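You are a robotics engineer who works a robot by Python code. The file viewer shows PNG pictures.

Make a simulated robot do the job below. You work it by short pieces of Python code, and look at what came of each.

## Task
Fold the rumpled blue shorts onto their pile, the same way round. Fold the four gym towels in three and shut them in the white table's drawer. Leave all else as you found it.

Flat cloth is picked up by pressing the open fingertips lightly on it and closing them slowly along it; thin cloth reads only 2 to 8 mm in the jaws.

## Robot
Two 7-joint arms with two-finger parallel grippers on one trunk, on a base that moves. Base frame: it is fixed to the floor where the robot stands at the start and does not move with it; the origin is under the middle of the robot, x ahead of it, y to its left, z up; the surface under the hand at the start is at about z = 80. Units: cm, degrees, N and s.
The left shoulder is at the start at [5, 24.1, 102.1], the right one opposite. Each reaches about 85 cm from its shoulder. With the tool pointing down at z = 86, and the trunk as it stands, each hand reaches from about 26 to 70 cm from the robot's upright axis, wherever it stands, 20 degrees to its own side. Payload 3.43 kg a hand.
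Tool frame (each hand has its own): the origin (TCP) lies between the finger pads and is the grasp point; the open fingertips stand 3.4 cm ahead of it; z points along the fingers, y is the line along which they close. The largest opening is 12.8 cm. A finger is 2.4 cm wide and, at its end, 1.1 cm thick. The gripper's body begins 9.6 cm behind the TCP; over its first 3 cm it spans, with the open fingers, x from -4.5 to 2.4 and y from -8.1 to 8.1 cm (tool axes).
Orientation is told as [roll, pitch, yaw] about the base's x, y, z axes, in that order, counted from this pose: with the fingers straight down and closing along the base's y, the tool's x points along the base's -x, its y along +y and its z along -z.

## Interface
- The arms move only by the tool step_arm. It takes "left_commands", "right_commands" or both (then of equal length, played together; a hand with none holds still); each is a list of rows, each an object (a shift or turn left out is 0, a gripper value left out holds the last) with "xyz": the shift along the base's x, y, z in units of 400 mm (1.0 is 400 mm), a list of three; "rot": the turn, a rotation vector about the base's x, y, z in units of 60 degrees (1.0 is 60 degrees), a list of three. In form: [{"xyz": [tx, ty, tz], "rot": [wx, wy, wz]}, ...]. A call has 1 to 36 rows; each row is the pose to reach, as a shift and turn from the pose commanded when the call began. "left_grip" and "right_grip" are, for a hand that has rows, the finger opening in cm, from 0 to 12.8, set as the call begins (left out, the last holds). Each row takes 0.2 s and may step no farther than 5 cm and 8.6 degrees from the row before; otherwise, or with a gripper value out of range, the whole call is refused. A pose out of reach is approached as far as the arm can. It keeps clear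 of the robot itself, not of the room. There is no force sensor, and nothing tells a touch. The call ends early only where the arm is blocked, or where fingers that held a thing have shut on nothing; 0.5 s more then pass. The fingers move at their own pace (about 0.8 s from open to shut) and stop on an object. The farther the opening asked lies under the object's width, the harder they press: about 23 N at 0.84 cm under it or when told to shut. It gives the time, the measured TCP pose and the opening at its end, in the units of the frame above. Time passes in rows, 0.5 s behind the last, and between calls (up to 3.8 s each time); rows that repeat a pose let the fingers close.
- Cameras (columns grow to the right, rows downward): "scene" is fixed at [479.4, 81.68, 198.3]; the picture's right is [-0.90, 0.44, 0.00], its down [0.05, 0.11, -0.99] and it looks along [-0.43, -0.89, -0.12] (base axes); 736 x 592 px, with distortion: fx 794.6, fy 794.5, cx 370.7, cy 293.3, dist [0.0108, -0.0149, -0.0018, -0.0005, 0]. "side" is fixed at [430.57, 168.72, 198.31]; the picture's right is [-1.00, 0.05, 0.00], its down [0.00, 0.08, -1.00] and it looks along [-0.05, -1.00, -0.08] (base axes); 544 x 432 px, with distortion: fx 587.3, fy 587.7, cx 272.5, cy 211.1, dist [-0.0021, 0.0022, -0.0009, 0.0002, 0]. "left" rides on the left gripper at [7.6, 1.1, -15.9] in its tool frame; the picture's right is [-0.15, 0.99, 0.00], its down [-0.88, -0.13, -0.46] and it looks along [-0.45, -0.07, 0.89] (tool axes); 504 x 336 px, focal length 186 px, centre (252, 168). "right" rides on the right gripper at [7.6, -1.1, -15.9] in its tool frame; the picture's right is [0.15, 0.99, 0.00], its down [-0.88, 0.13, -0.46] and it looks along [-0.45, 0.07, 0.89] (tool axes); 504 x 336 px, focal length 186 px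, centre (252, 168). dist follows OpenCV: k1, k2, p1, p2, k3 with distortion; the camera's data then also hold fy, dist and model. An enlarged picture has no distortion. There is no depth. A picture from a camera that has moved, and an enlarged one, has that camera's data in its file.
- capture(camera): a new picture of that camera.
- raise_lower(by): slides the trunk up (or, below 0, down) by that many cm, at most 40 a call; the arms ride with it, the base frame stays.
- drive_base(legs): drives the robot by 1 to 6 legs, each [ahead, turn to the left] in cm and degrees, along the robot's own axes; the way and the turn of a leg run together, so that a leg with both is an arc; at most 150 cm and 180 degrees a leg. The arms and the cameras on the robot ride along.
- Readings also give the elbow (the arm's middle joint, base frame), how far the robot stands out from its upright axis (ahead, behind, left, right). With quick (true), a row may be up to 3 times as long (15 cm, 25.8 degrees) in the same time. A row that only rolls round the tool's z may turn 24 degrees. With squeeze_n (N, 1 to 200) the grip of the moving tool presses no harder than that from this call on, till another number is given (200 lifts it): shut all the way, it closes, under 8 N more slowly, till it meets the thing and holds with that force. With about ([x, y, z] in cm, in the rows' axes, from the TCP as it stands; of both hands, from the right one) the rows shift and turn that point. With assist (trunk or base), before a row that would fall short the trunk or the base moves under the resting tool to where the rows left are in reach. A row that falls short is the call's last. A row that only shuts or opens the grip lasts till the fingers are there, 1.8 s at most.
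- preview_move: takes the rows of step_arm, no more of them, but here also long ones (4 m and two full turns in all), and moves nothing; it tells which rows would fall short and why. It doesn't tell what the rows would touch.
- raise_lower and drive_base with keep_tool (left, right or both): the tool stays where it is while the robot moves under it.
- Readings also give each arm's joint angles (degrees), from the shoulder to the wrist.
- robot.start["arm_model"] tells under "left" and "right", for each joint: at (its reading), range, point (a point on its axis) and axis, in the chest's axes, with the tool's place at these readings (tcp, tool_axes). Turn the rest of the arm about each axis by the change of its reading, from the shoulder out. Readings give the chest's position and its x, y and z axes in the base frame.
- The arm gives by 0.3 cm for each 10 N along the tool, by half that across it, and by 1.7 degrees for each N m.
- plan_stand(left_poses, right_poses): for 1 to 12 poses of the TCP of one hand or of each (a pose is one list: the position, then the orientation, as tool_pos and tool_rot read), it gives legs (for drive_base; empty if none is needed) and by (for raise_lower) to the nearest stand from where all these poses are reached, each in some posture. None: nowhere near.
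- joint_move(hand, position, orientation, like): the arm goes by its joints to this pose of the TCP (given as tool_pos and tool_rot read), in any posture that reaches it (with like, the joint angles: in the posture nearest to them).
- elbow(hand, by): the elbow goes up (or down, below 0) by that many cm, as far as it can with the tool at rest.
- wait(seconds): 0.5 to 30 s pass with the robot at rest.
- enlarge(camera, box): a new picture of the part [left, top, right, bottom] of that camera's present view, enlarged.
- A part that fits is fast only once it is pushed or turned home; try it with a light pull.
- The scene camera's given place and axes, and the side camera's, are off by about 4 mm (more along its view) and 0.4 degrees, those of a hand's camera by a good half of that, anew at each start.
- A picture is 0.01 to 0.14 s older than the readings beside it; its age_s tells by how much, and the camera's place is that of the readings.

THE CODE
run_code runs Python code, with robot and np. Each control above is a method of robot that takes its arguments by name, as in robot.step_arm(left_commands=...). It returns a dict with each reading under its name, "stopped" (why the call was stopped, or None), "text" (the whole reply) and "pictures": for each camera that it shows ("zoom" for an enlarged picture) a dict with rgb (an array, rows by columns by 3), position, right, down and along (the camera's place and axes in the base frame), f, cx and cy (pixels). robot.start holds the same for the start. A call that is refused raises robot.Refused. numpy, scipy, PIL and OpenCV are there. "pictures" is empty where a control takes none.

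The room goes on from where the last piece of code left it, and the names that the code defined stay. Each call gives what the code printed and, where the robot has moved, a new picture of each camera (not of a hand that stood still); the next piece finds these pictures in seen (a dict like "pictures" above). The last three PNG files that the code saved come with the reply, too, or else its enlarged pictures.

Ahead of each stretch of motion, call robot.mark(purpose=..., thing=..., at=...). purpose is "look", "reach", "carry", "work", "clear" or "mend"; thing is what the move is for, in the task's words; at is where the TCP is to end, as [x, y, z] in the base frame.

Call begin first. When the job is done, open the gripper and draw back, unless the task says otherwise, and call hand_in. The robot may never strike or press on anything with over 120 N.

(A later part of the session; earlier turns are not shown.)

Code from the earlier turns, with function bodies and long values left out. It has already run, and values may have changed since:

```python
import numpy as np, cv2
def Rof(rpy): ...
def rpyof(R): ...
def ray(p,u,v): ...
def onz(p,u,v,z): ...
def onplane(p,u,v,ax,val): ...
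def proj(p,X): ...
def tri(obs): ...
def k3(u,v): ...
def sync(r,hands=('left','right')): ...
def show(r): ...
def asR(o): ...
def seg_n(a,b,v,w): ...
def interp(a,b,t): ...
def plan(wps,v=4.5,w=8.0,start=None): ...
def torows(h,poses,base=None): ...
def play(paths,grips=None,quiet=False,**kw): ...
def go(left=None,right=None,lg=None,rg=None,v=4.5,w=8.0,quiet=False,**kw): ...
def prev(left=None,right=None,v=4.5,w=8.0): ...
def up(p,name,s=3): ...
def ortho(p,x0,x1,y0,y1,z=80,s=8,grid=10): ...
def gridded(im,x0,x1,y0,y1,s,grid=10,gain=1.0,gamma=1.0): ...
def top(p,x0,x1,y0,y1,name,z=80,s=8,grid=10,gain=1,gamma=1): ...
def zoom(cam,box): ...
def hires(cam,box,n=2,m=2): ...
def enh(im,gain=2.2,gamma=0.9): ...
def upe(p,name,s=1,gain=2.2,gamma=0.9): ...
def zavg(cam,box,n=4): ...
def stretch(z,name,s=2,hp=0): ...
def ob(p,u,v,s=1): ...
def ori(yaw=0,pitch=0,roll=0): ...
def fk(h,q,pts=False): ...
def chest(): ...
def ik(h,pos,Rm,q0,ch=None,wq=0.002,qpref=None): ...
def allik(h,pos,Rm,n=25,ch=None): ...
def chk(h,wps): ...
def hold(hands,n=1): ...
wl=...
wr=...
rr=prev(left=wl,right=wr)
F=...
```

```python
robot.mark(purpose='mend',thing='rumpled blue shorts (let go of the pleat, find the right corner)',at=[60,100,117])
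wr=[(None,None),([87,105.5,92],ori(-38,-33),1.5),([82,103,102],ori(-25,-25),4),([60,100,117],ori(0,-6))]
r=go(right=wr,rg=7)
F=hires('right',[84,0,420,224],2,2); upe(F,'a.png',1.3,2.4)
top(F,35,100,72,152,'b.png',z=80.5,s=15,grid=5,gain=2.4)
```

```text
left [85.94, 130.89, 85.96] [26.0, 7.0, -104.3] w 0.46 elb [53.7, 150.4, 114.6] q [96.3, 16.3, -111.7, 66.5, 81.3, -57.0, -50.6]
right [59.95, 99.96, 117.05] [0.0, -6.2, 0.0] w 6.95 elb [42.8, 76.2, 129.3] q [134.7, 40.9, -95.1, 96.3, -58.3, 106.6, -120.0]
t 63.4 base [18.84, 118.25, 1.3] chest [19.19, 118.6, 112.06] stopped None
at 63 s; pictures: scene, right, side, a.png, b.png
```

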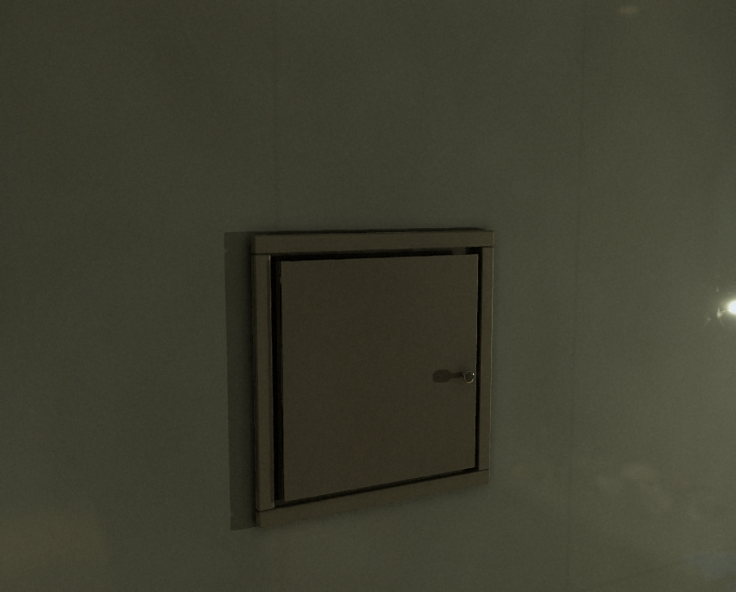

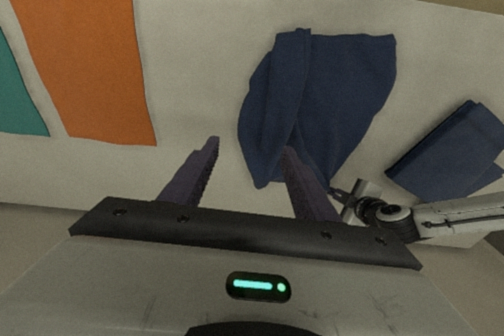

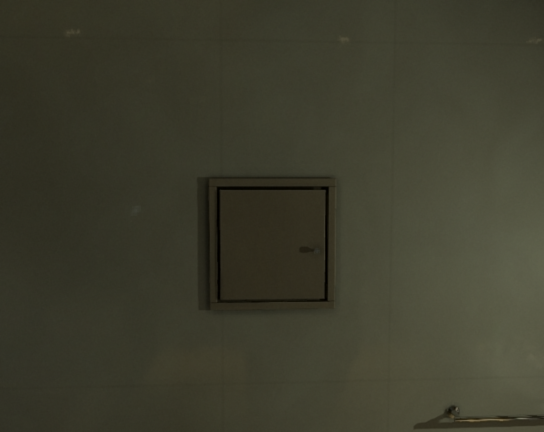

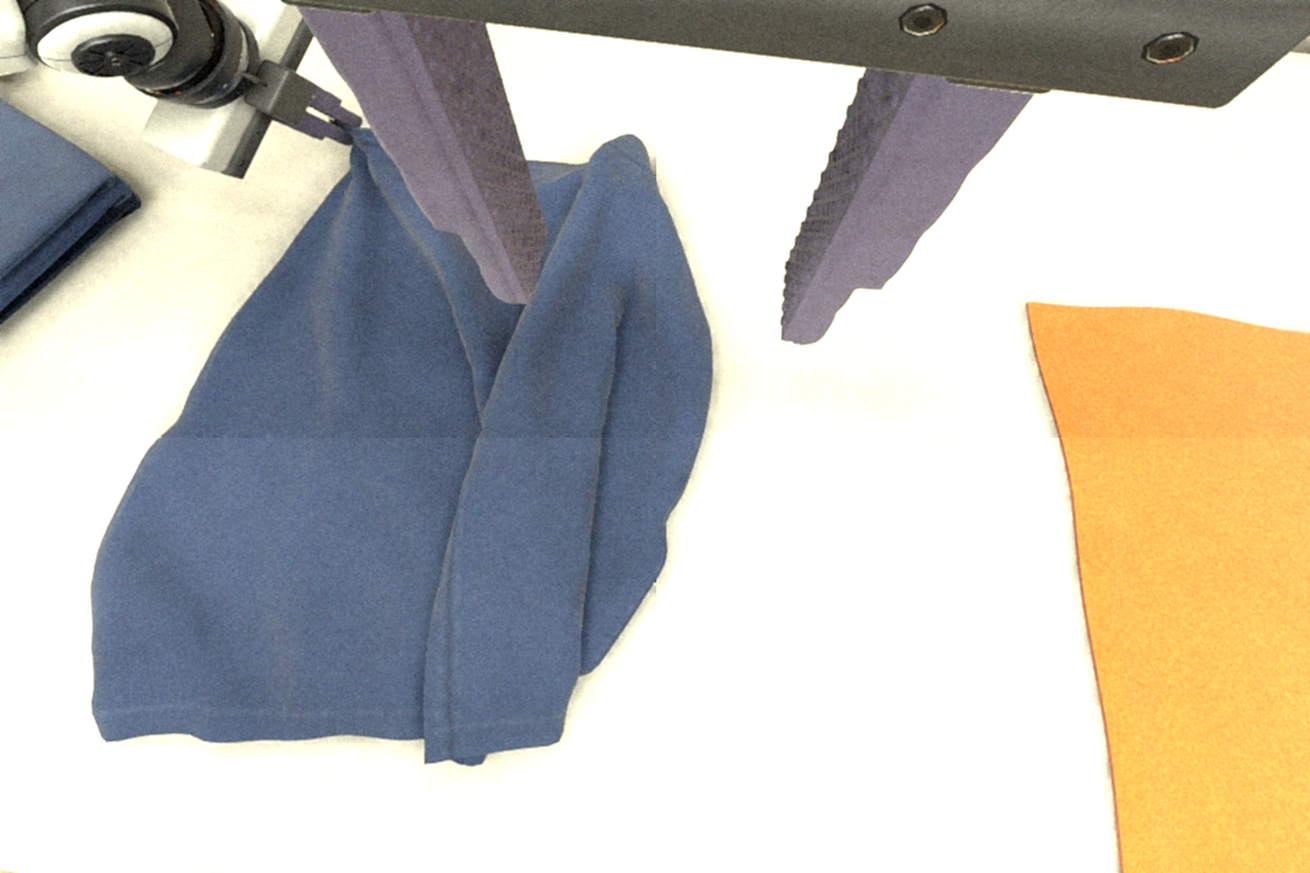

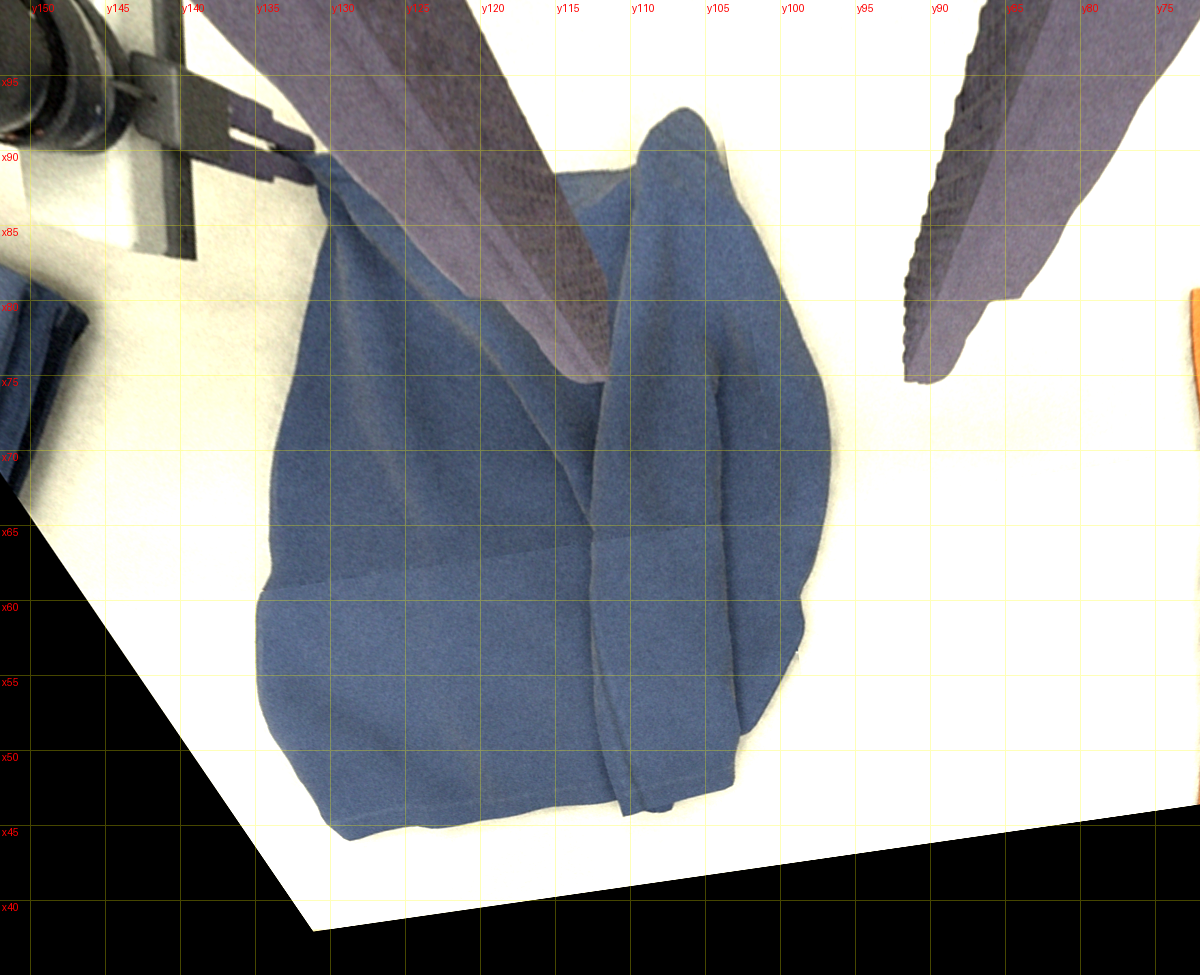

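```python
Za=zavg('right',[225,145,309,201],3); upe(Za,'a.png',2.4,3.4)
Zb=hires('right',[228,20,396,132],2,2); upe(Zb,'b.png',1.2,3.2)
Zc2=hires('left',[0,160,252,328],2,2); upe(Zc2,'c.png',1.1,2.6)
```

```text
at 63 s; pictures: a.png, b.png, c.png
```

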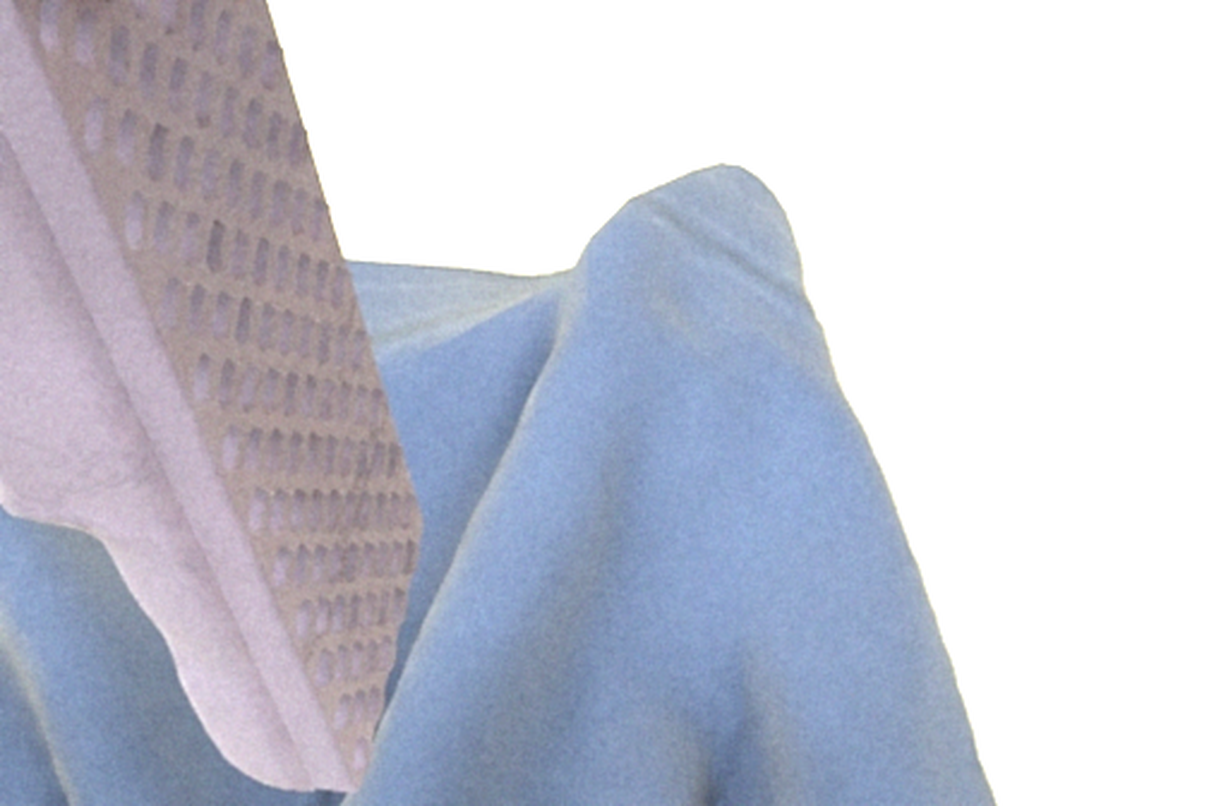

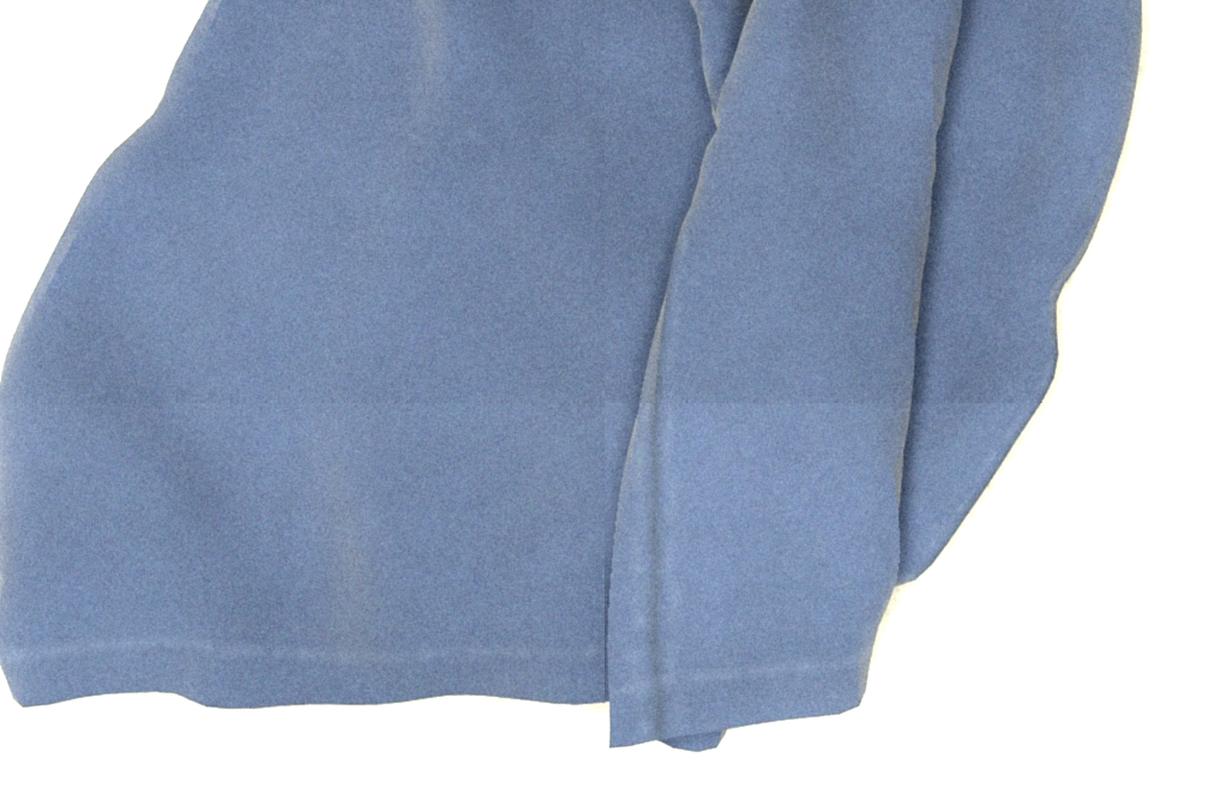

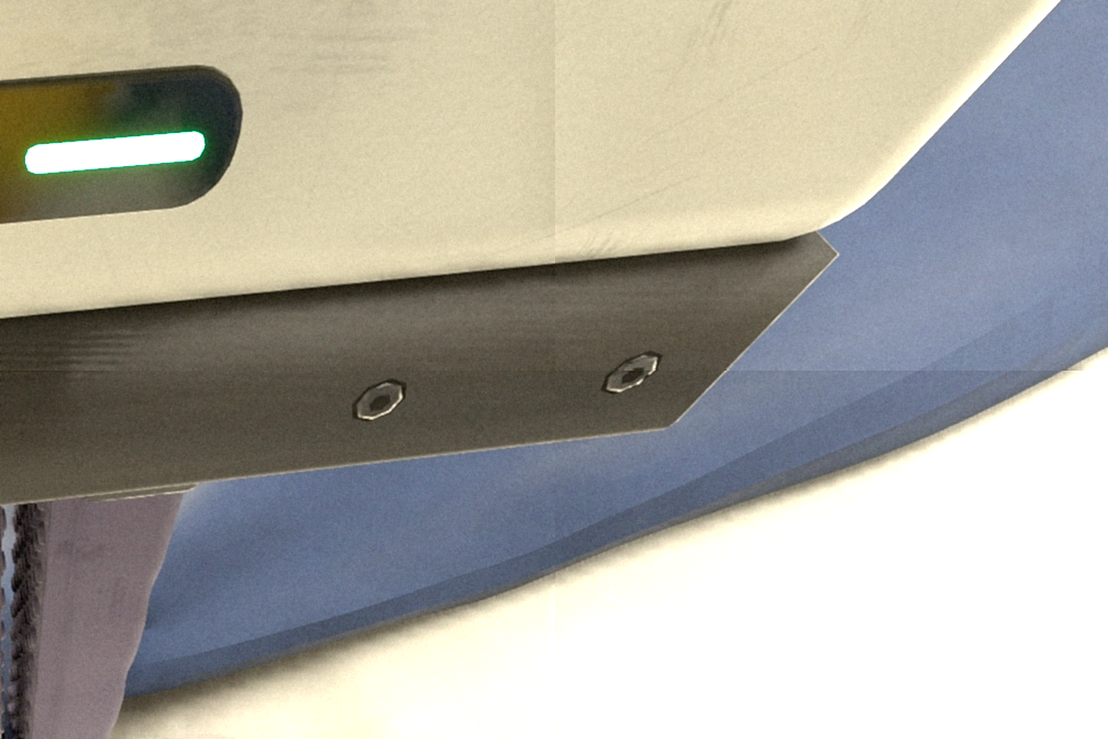

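```python
robot.mark(purpose='reach',thing='rumpled blue shorts (true right waist corner)',at=[88,100,84])
wr=[([89,96,93],ori(42,-22,18))]
chk('right',wr)
rr=prev(right=wr)
if 'every row' in rr['text']:
    r=go(right=wr,rg=8)
    G=hires('right',[126,0,378,168],3,3); upe(G,'a.png',0.9,3.0)
```

```text
right [89 96 93] [ 102.   39. -109.   78.  -90.   51. -169.] 6.19 [ 50.  77. 117.]
right hand would fall short: row 7, 8, 9 (row 7: joint 7 at its end (1 is at the shoulder); short by 0.5 cm and 1.0 degrees; another posture of the arm reaches the last pose; with assist the robot looks for a place from which the rows are in reach)
at 63 s; pictures: scene, side
```

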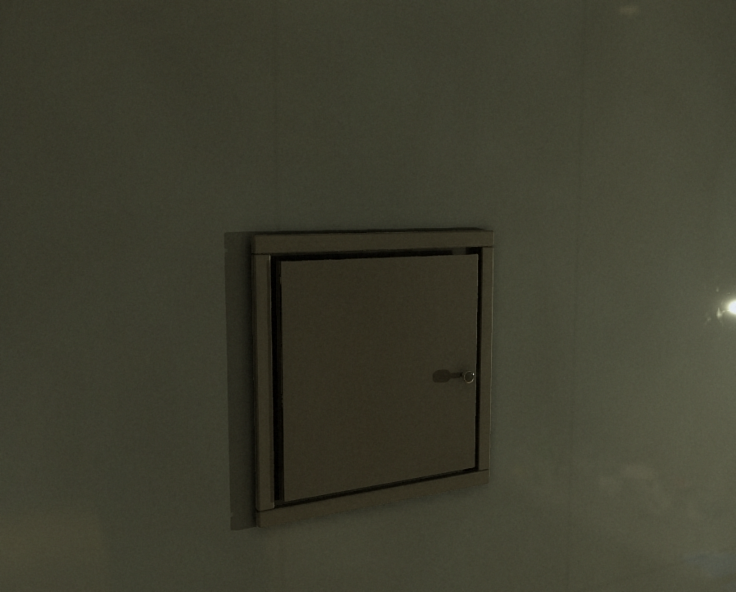

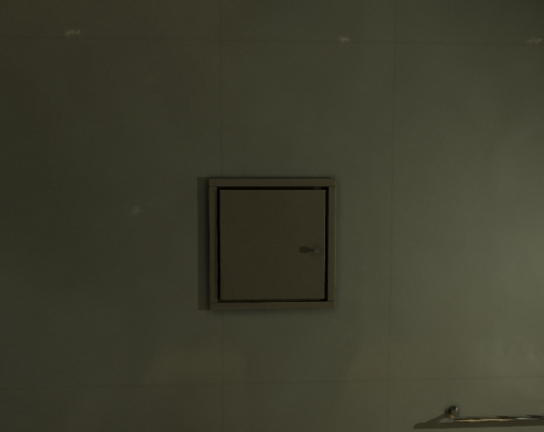

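```python
wr=[([91,95,91],ori(12,-24,15))]
chk('right',wr)
rr=prev(right=wr)
if 'every row' in rr['text']:
    r=go(right=wr,rg=7)
    G=hires('right',[252,0,504,168],3,3); upe(G,'a.png',0.9,3.0)
```

```text
right [91 95 91] [  88.   31.  -85.   51.  -89.   64. -169.] 0.13 [ 53.  81. 111.]
every row is in reach
left [85.92, 130.87, 86.0] [26.0, 7.0, -104.4] w 0.46 elb [53.7, 150.4, 114.6] q [96.3, 16.3, -111.6, 66.5, 81.3, -57.1, -50.6]
right [90.96, 94.99, 90.95] [11.0, -25.8, 6.2] w 6.95 elb [52.6, 81.0, 113.0] q [92.7, 30.9, -96.9, 50.0, -79.2, 59.9, -170.3]
t 65.9 base [18.84, 118.24, 1.2] chest [19.16, 118.61, 111.99] stopped None
at 66 s; pictures: scene, right, side, a.png
```

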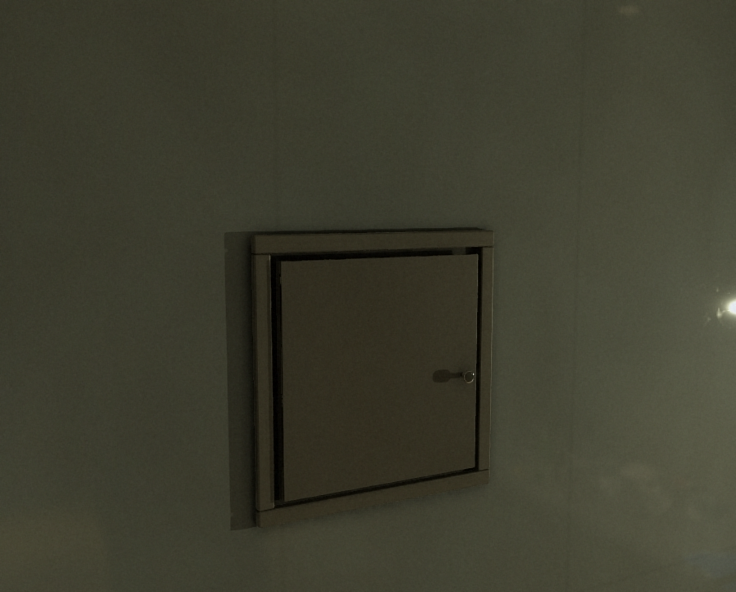

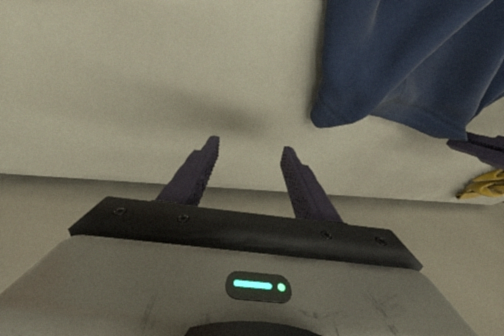

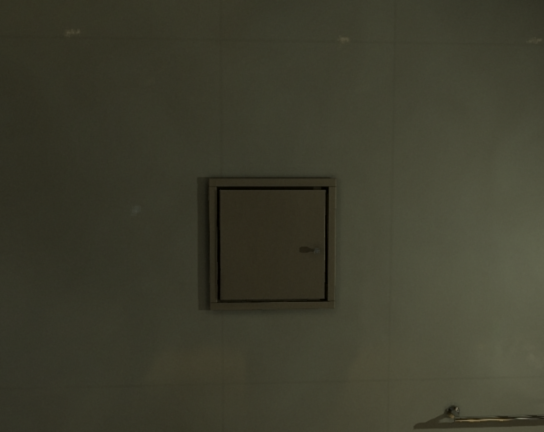

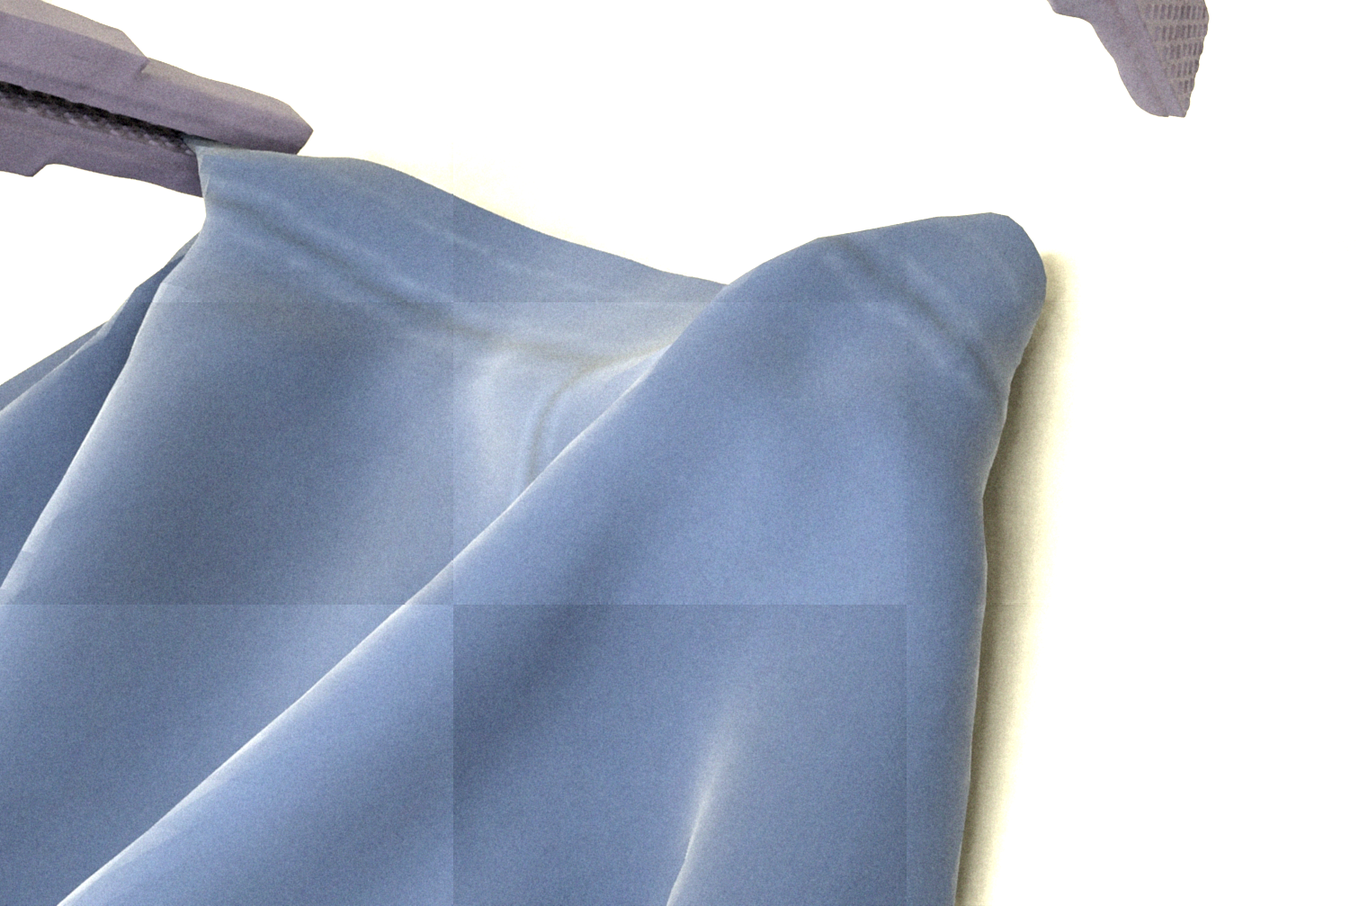

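```python
for k,o in {'ridge':[ob(G,845,245,.9),ob(Za,650,208,2.4)],'bandR':[ob(G,990,370,.9),ob(Za,803,295,2.4)],'tip':[ob(G,1000,213,.9),ob(Za,728,165,2.4)],'tip2':[ob(G,1044,275,.9),ob(Za,790,215,2.4)],'valley':[ob(G,705,800,.9),ob(Za,745,680,2.4)]}.items():
    X,e=tri(o); print(k,X,np.array(e))
print([onz(*ob(G,570,365,.9),z) for z in (80.5,82,84)], onz(*ob(G,1055,255,.9),80), G['position'])
top(G,70,96,94,134,'b.png',z=82,s=28,grid=2,gain=3)
Zt=zavg('right',[296,84,380,140],4); stretch(Zt,'a.png',2.4,16); upe(Zt,'c.png',2.4,2.2)
```

```text
ridge [ 88.28 107.52  84.49] [6.59 2.3 ]
bandR [ 87.73 103.88  82.22] [7.51 2.78]
tip [ 91.56 106.3   82.34] [5.68 2.16]
tip2 [ 90.78 104.67  81.46] [0.95 0.51]
valley [ 78.96 104.1   80.84] [43.29 10.72]
[array([ 85.64, 116.53,  80.5 ]), array([ 85.09, 114.59,  82.  ]), array([ 84.36, 112.  ,  84.  ])] [ 92.39 105.86  80.  ] [ 77.93  89.35 101.5 ]
at 66 s; pictures: b.png, a.png, c.png
```

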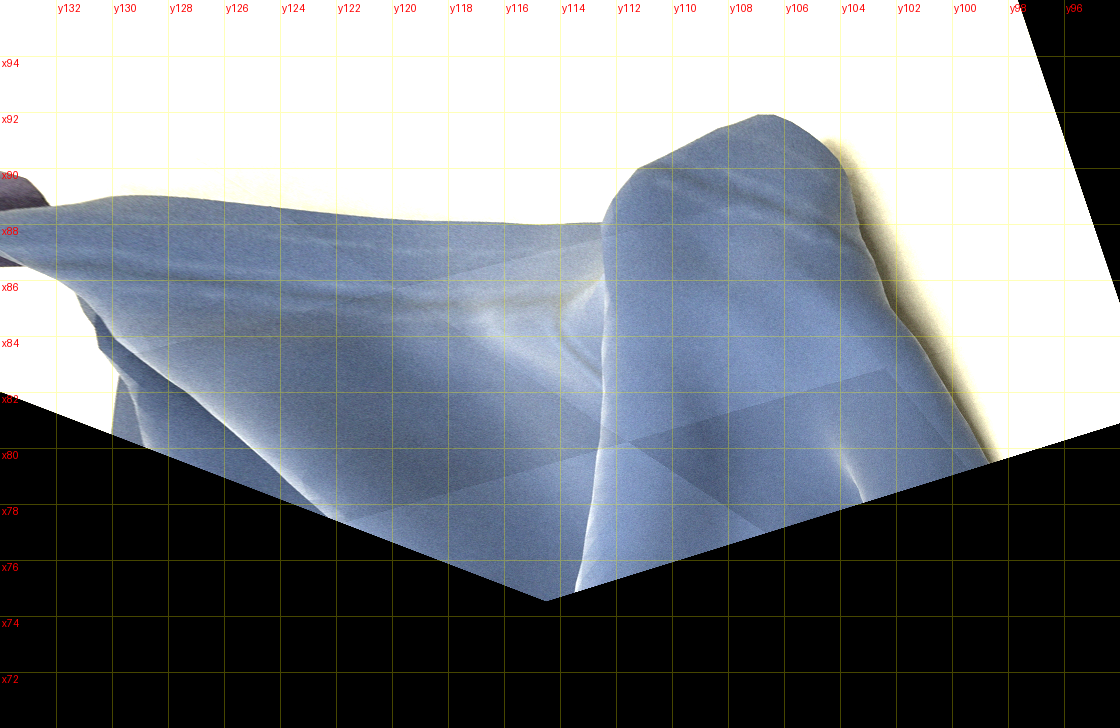

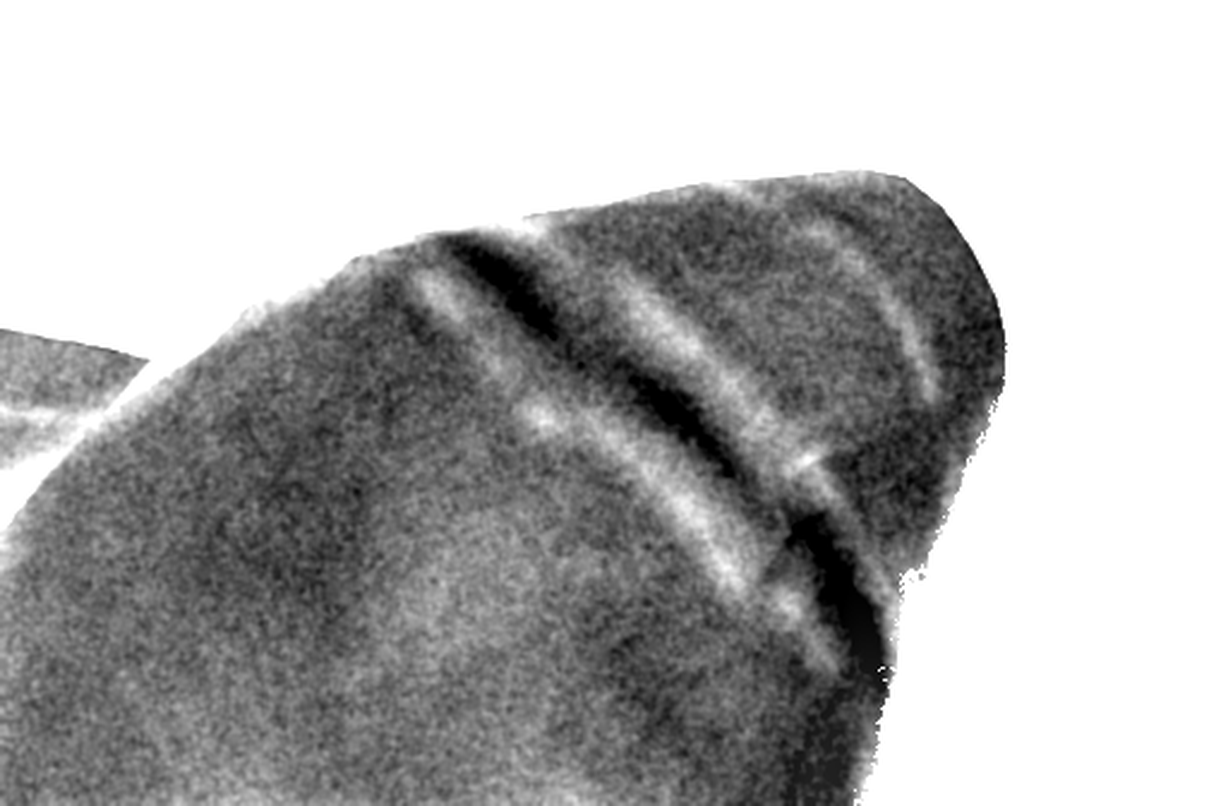

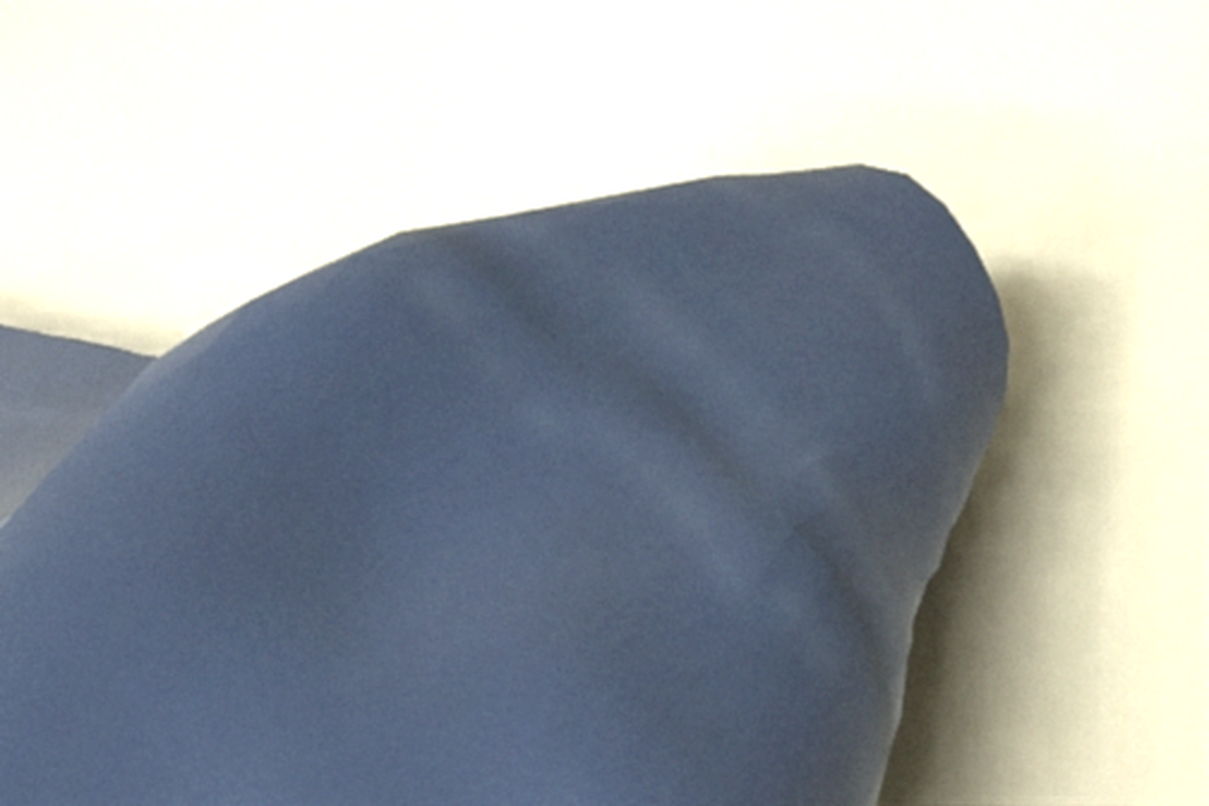

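```python
robot.mark(purpose='clear',thing='rumpled blue shorts (left waist corner)',at=[86.3,131.3,84.6])
r=go(left=[([86.3,131.3,84.6],ori(-106,-25,0),1)],quiet=True)
r=play(hold(['left'],1),{'left':4},quiet=True)
robot.mark(purpose='reach',thing='rumpled blue shorts (side seams)',at=[58,99.5,83.3])
wl=[([87,133,89],ori(-110,-24),2.5),([78,133,100],ori(-125,-14)),([56,133,102],ori(-146,0))]
wr=[([88,95,93],ori(8,-21,12)),([78,97,98],ori(0,-12,5)),([58,99.5,98],ori(0,0))]
chk('left',wl);chk('right',wr)
rr=prev(left=wl,right=wr)
if 'every row' in rr['text']:
    r=go(left=wl,right=wr,lg=5.5,rg=5.2)
    GL=hires('left',[126,0,420,196],2,2); GR=hires('right',[168,0,504,224],2,2)
    top(GL,36,96,84,150,'a.png',z=80.5,s=16,grid=5,gain=2.4);top(GR,36,96,84,150,'b.png',z=80.5,s=16,grid=5,gain=2.6)
```

```text
left [ 87 133  89] [  98.   17. -109.   61.   87.  -62.  -64.] 0.0 [ 54. 151. 115.]
left [ 78 133 100] [ 111.   24. -103.   75.   99.  -81.  -76.] 0.0 [ 51. 154. 122.]
left [ 56 133 102] [119.  39. -97. 114. 115. -91. -73.] 0.0 [ 46. 161. 124.]
right [88 95 93] [  97.   34.  -99.   59.  -81.   65. -161.] 0.0 [ 52.  79. 115.]
right [78 97 98] [ 108.   40. -102.   80.  -80.   80. -138.] 0.0 [ 49.  77. 119.]
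right [58.  99.5 98. ] [ 117.   50. -103.  118.  -71.   89. -113.] 0.0 [ 45.  73. 121.]
every row is in reach
left [55.96, 132.91, 102.0] [0.0, -0.1, -145.9] w 5.55 elb [45.6, 161.1, 124.3] q [119.5, 38.6, -97.6, 114.3, 115.5, -90.8, -72.8]
right [58.01, 99.5, 97.96] [-0.2, 0.0, 0.0] w 5.17 elb [44.5, 72.7, 121.8] q [118.3, 49.5, -104.5, 117.7, -70.7, 88.4, -113.1]
t 70.3 base [18.84, 118.25, 1.2] chest [19.19, 118.6, 112.0] stopped None
at 70 s; pictures: scene, right, left, side, a.png, b.png
```

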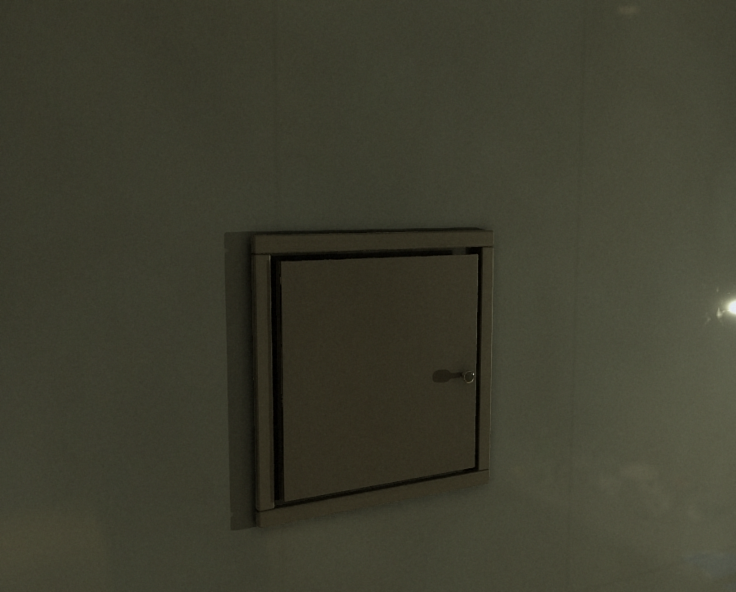

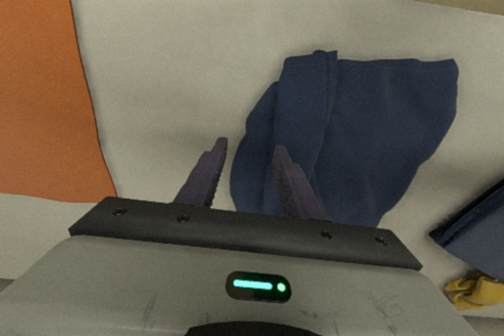

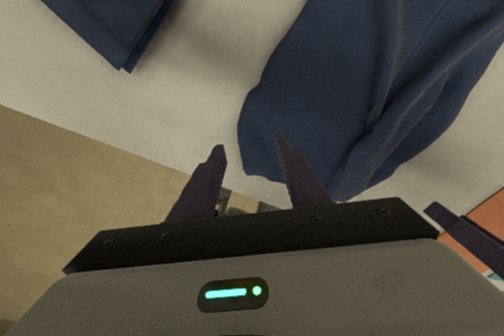

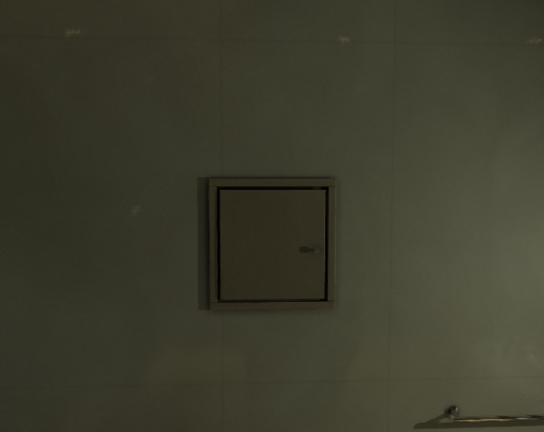

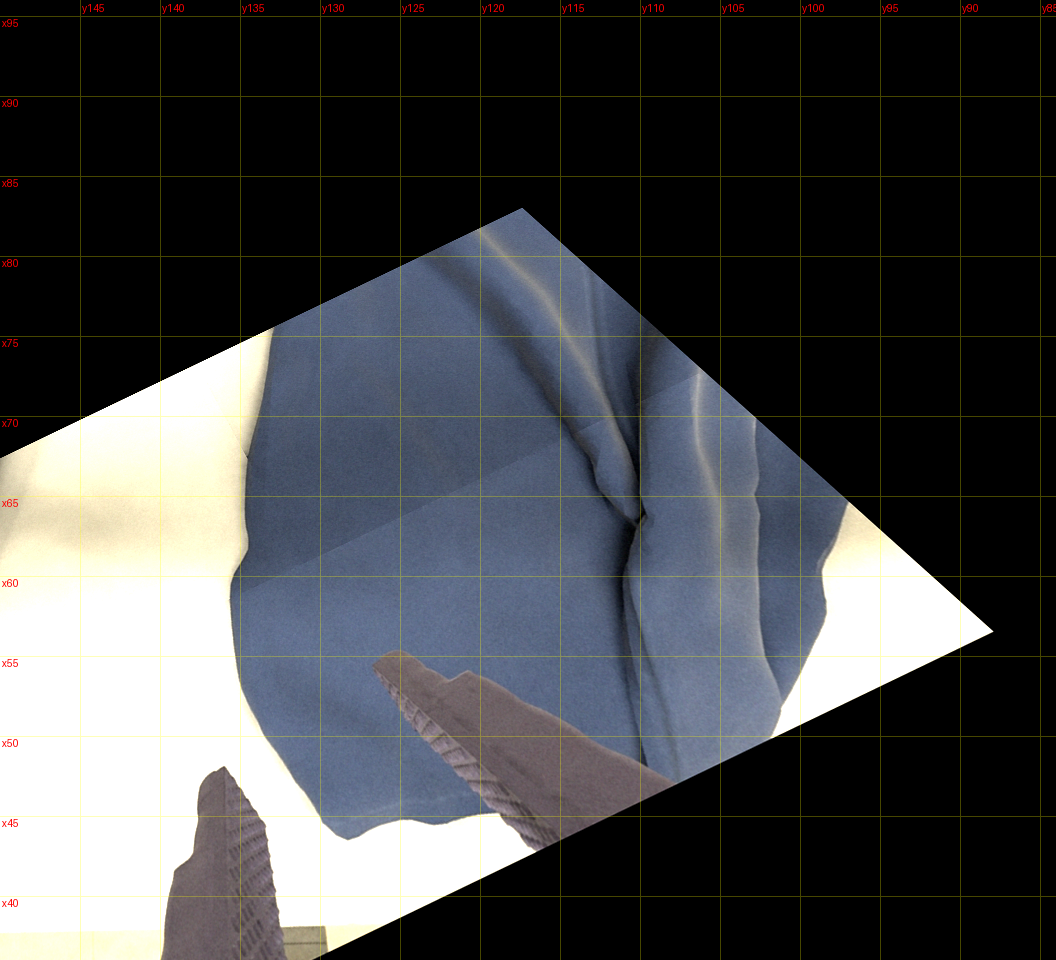

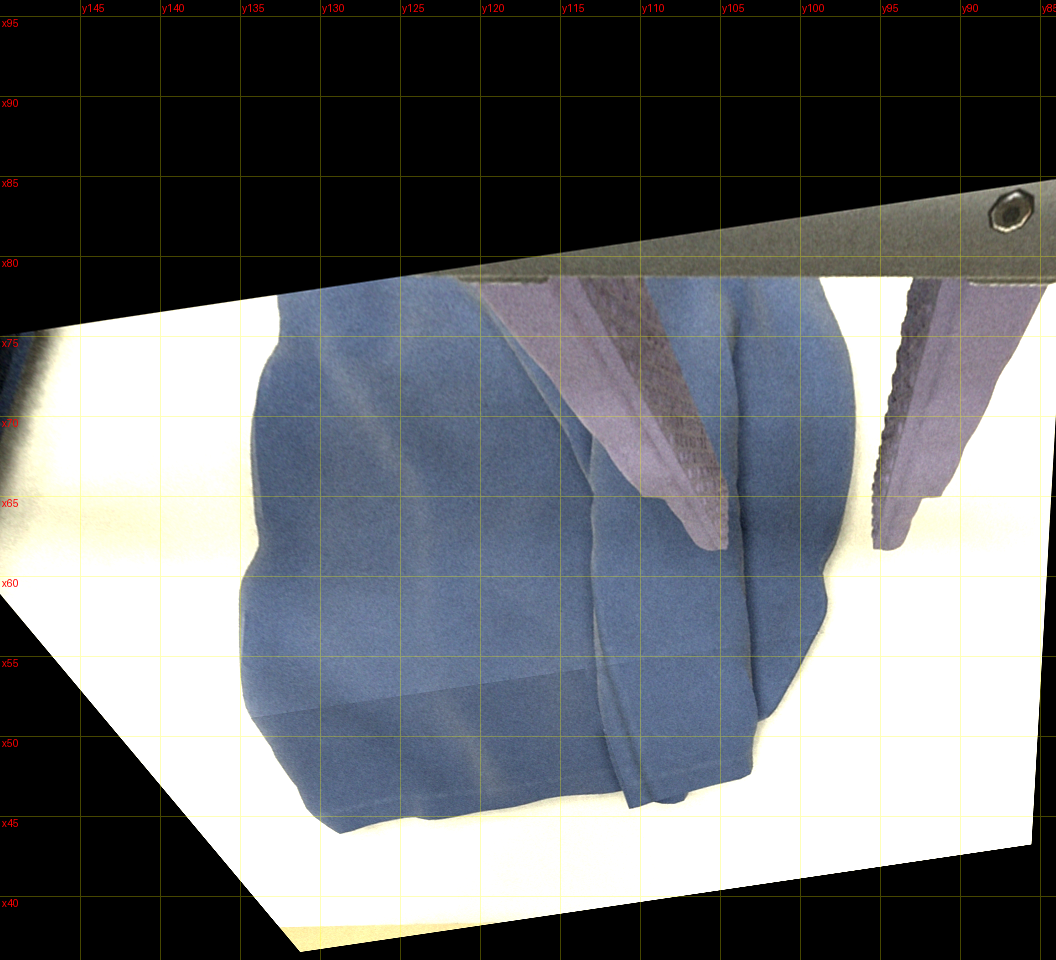

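```python
wl=[([54.5,134,87],ori(-180,0,-2),3.5),([54.5,134,83.35],ori(-180,0,-2),1.2)]
wr=[([57,99.6,87],ori(0,0,2),3.5),([57,99.6,83.35],ori(0,0,2),1.2)]
chk('left',wl);chk('right',wr)
r=go(left=wl,right=wr)
r=play(hold(['left','right'],1),{'left':0,'right':0},squeeze_n=30)
upe(zoom('left',[170,100,338,212]),'a.png',2,3);upe(zoom('right',[170,100,338,212]),'b.png',2,3)
```

```text
left [ 54.5 134.   87. ] [ 104.   43. -108.  125.   94.  -75. -102.] 0.0 [ 47. 163. 117.]
left [ 54.5  134.    83.35] [ 100.   42. -111.  124.   88.  -72. -101.] 0.0 [ 47. 163. 115.]
right [57.  99.6 87. ] [ 107.   52. -112.  123.  -85.   75. -110.] 0.0 [ 45.  72. 117.]
right [57.   99.6  83.35] [ 102.   51. -115.  122.  -91.   71. -109.] 0.0 [ 46.  72. 116.]
left [54.4, 133.86, 83.48] [2.0, 0.0, -179.9] w 5.55 elb [47.3, 162.8, 114.9] q [98.6, 42.3, -109.7, 123.9, 88.0, -73.0, -100.4]
right [56.99, 99.63, 83.61] [2.1, -0.1, 0.1] w 5.17 elb [45.9, 72.2, 115.7] q [102.7, 50.8, -114.5, 122.3, -90.3, 71.4, -109.0]
t 72.5 base [18.84, 118.25, 1.2] chest [19.1, 118.61, 111.93] stopped None
left [54.45, 133.88, 83.54] [2.1, 0.1, 179.9] w 0.46 elb [47.2, 162.8, 114.9] q [98.6, 42.4, -109.5, 123.9, 88.0, -73.1, -100.7]
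right [57.02, 99.72, 83.66] [2.5, -0.1, 0.1] w 0.27 elb [45.8, 72.1, 115.7] q [102.7, 51.0, -114.3, 122.3, -90.0, 71.2, -109.4]
t 77.8 base [18.84, 118.25, 1.2] chest [19.11, 118.63, 111.9] stopped None
at 78 s; pictures: scene, right, left, side, a.png, b.png
```

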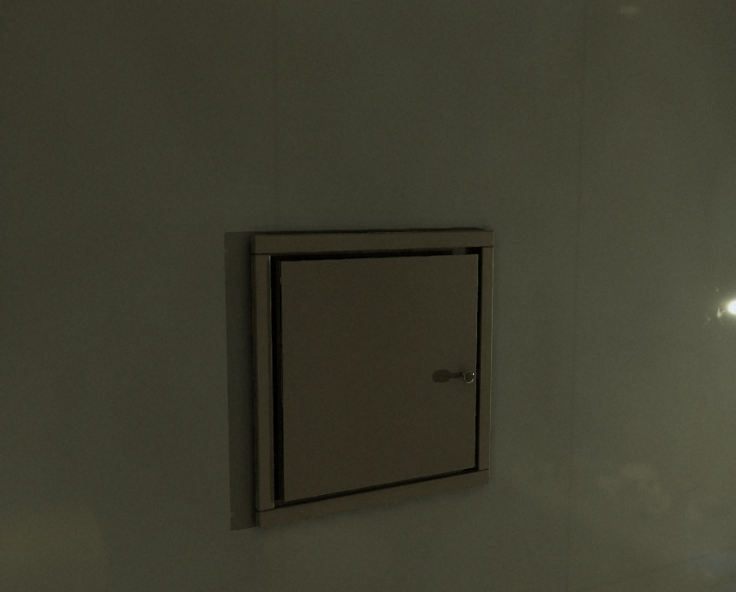

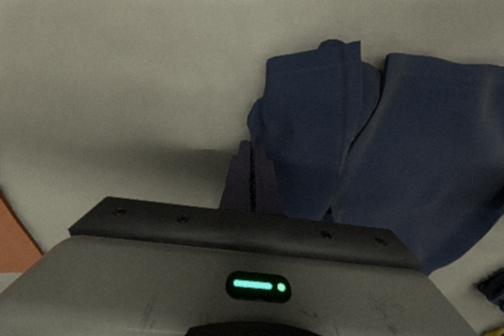

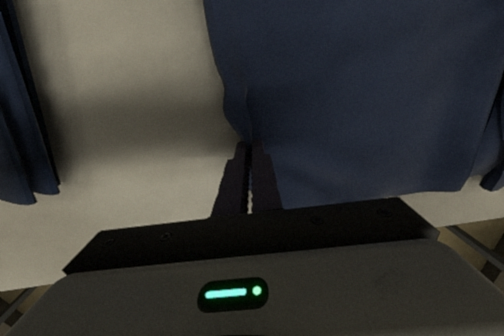

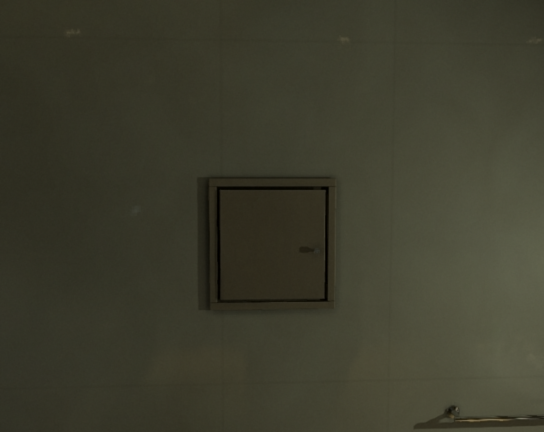

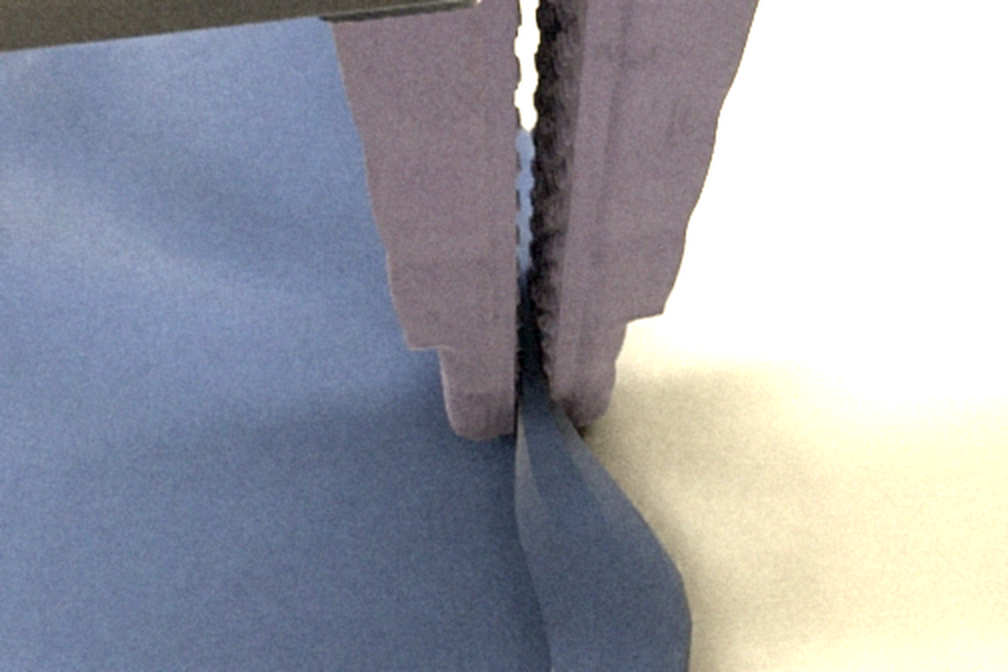

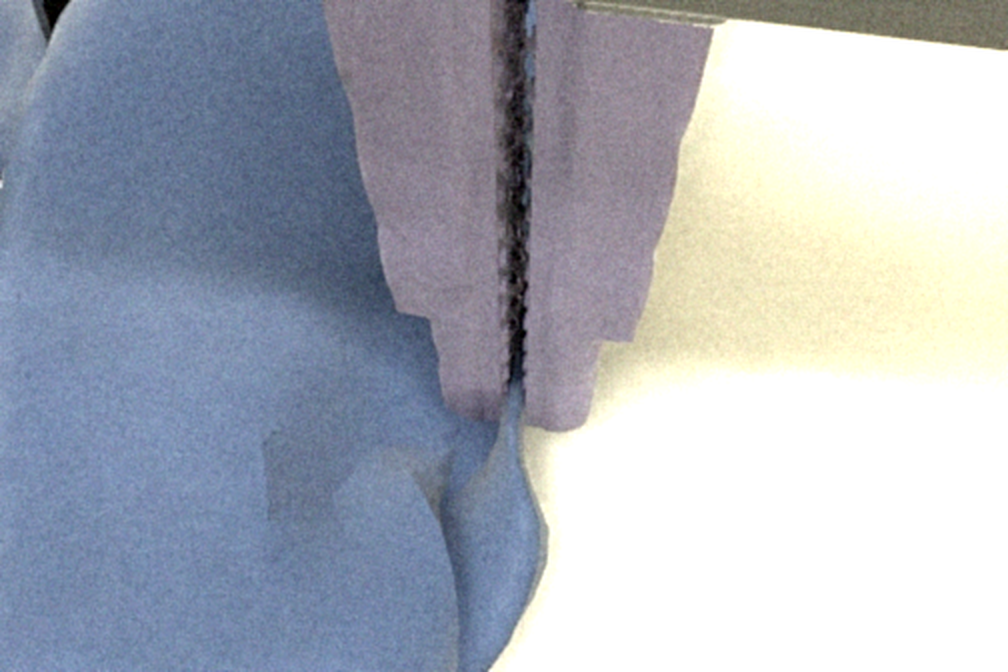

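```python
robot.mark(purpose='work',thing='rumpled blue shorts (spread the legs flat)',at=[57,91,94])
wl=[([55,135,88],ori(-180,0,-4),1.5),([56,138.5,94],ori(-184,0,-12),1.5)]
wr=[([57.3,98,88],ori(0,0,4),1.5),([58,91,95],ori(0,0,12),1.5)]
r=go(left=wl,right=wr,squeeze_n=200)
F={h:robot.capture(camera=h)['pictures'][h] for h in ('left','right')}
upe(F['left'],'a.png',2.5,2.4);upe(F['right'],'b.png',2.5,2.6)
```

```text
left [55.98, 138.4, 94.03] [11.8, 0.9, 176.2] w 0.42 elb [40.0, 168.8, 116.9] q [107.2, 59.0, -99.4, 122.9, 105.9, -79.3, -122.6]
right [58.03, 90.99, 94.96] [12.2, 0.0, 0.0] w 0.27 elb [35.8, 65.9, 115.9] q [112.9, 72.5, -104.3, 117.8, -72.1, 84.7, -134.1]
t 80.5 base [18.84, 118.24, 1.2] chest [19.2, 118.59, 111.99] stopped None
at 81 s; pictures: scene, right, left, side, a.png, b.png
```

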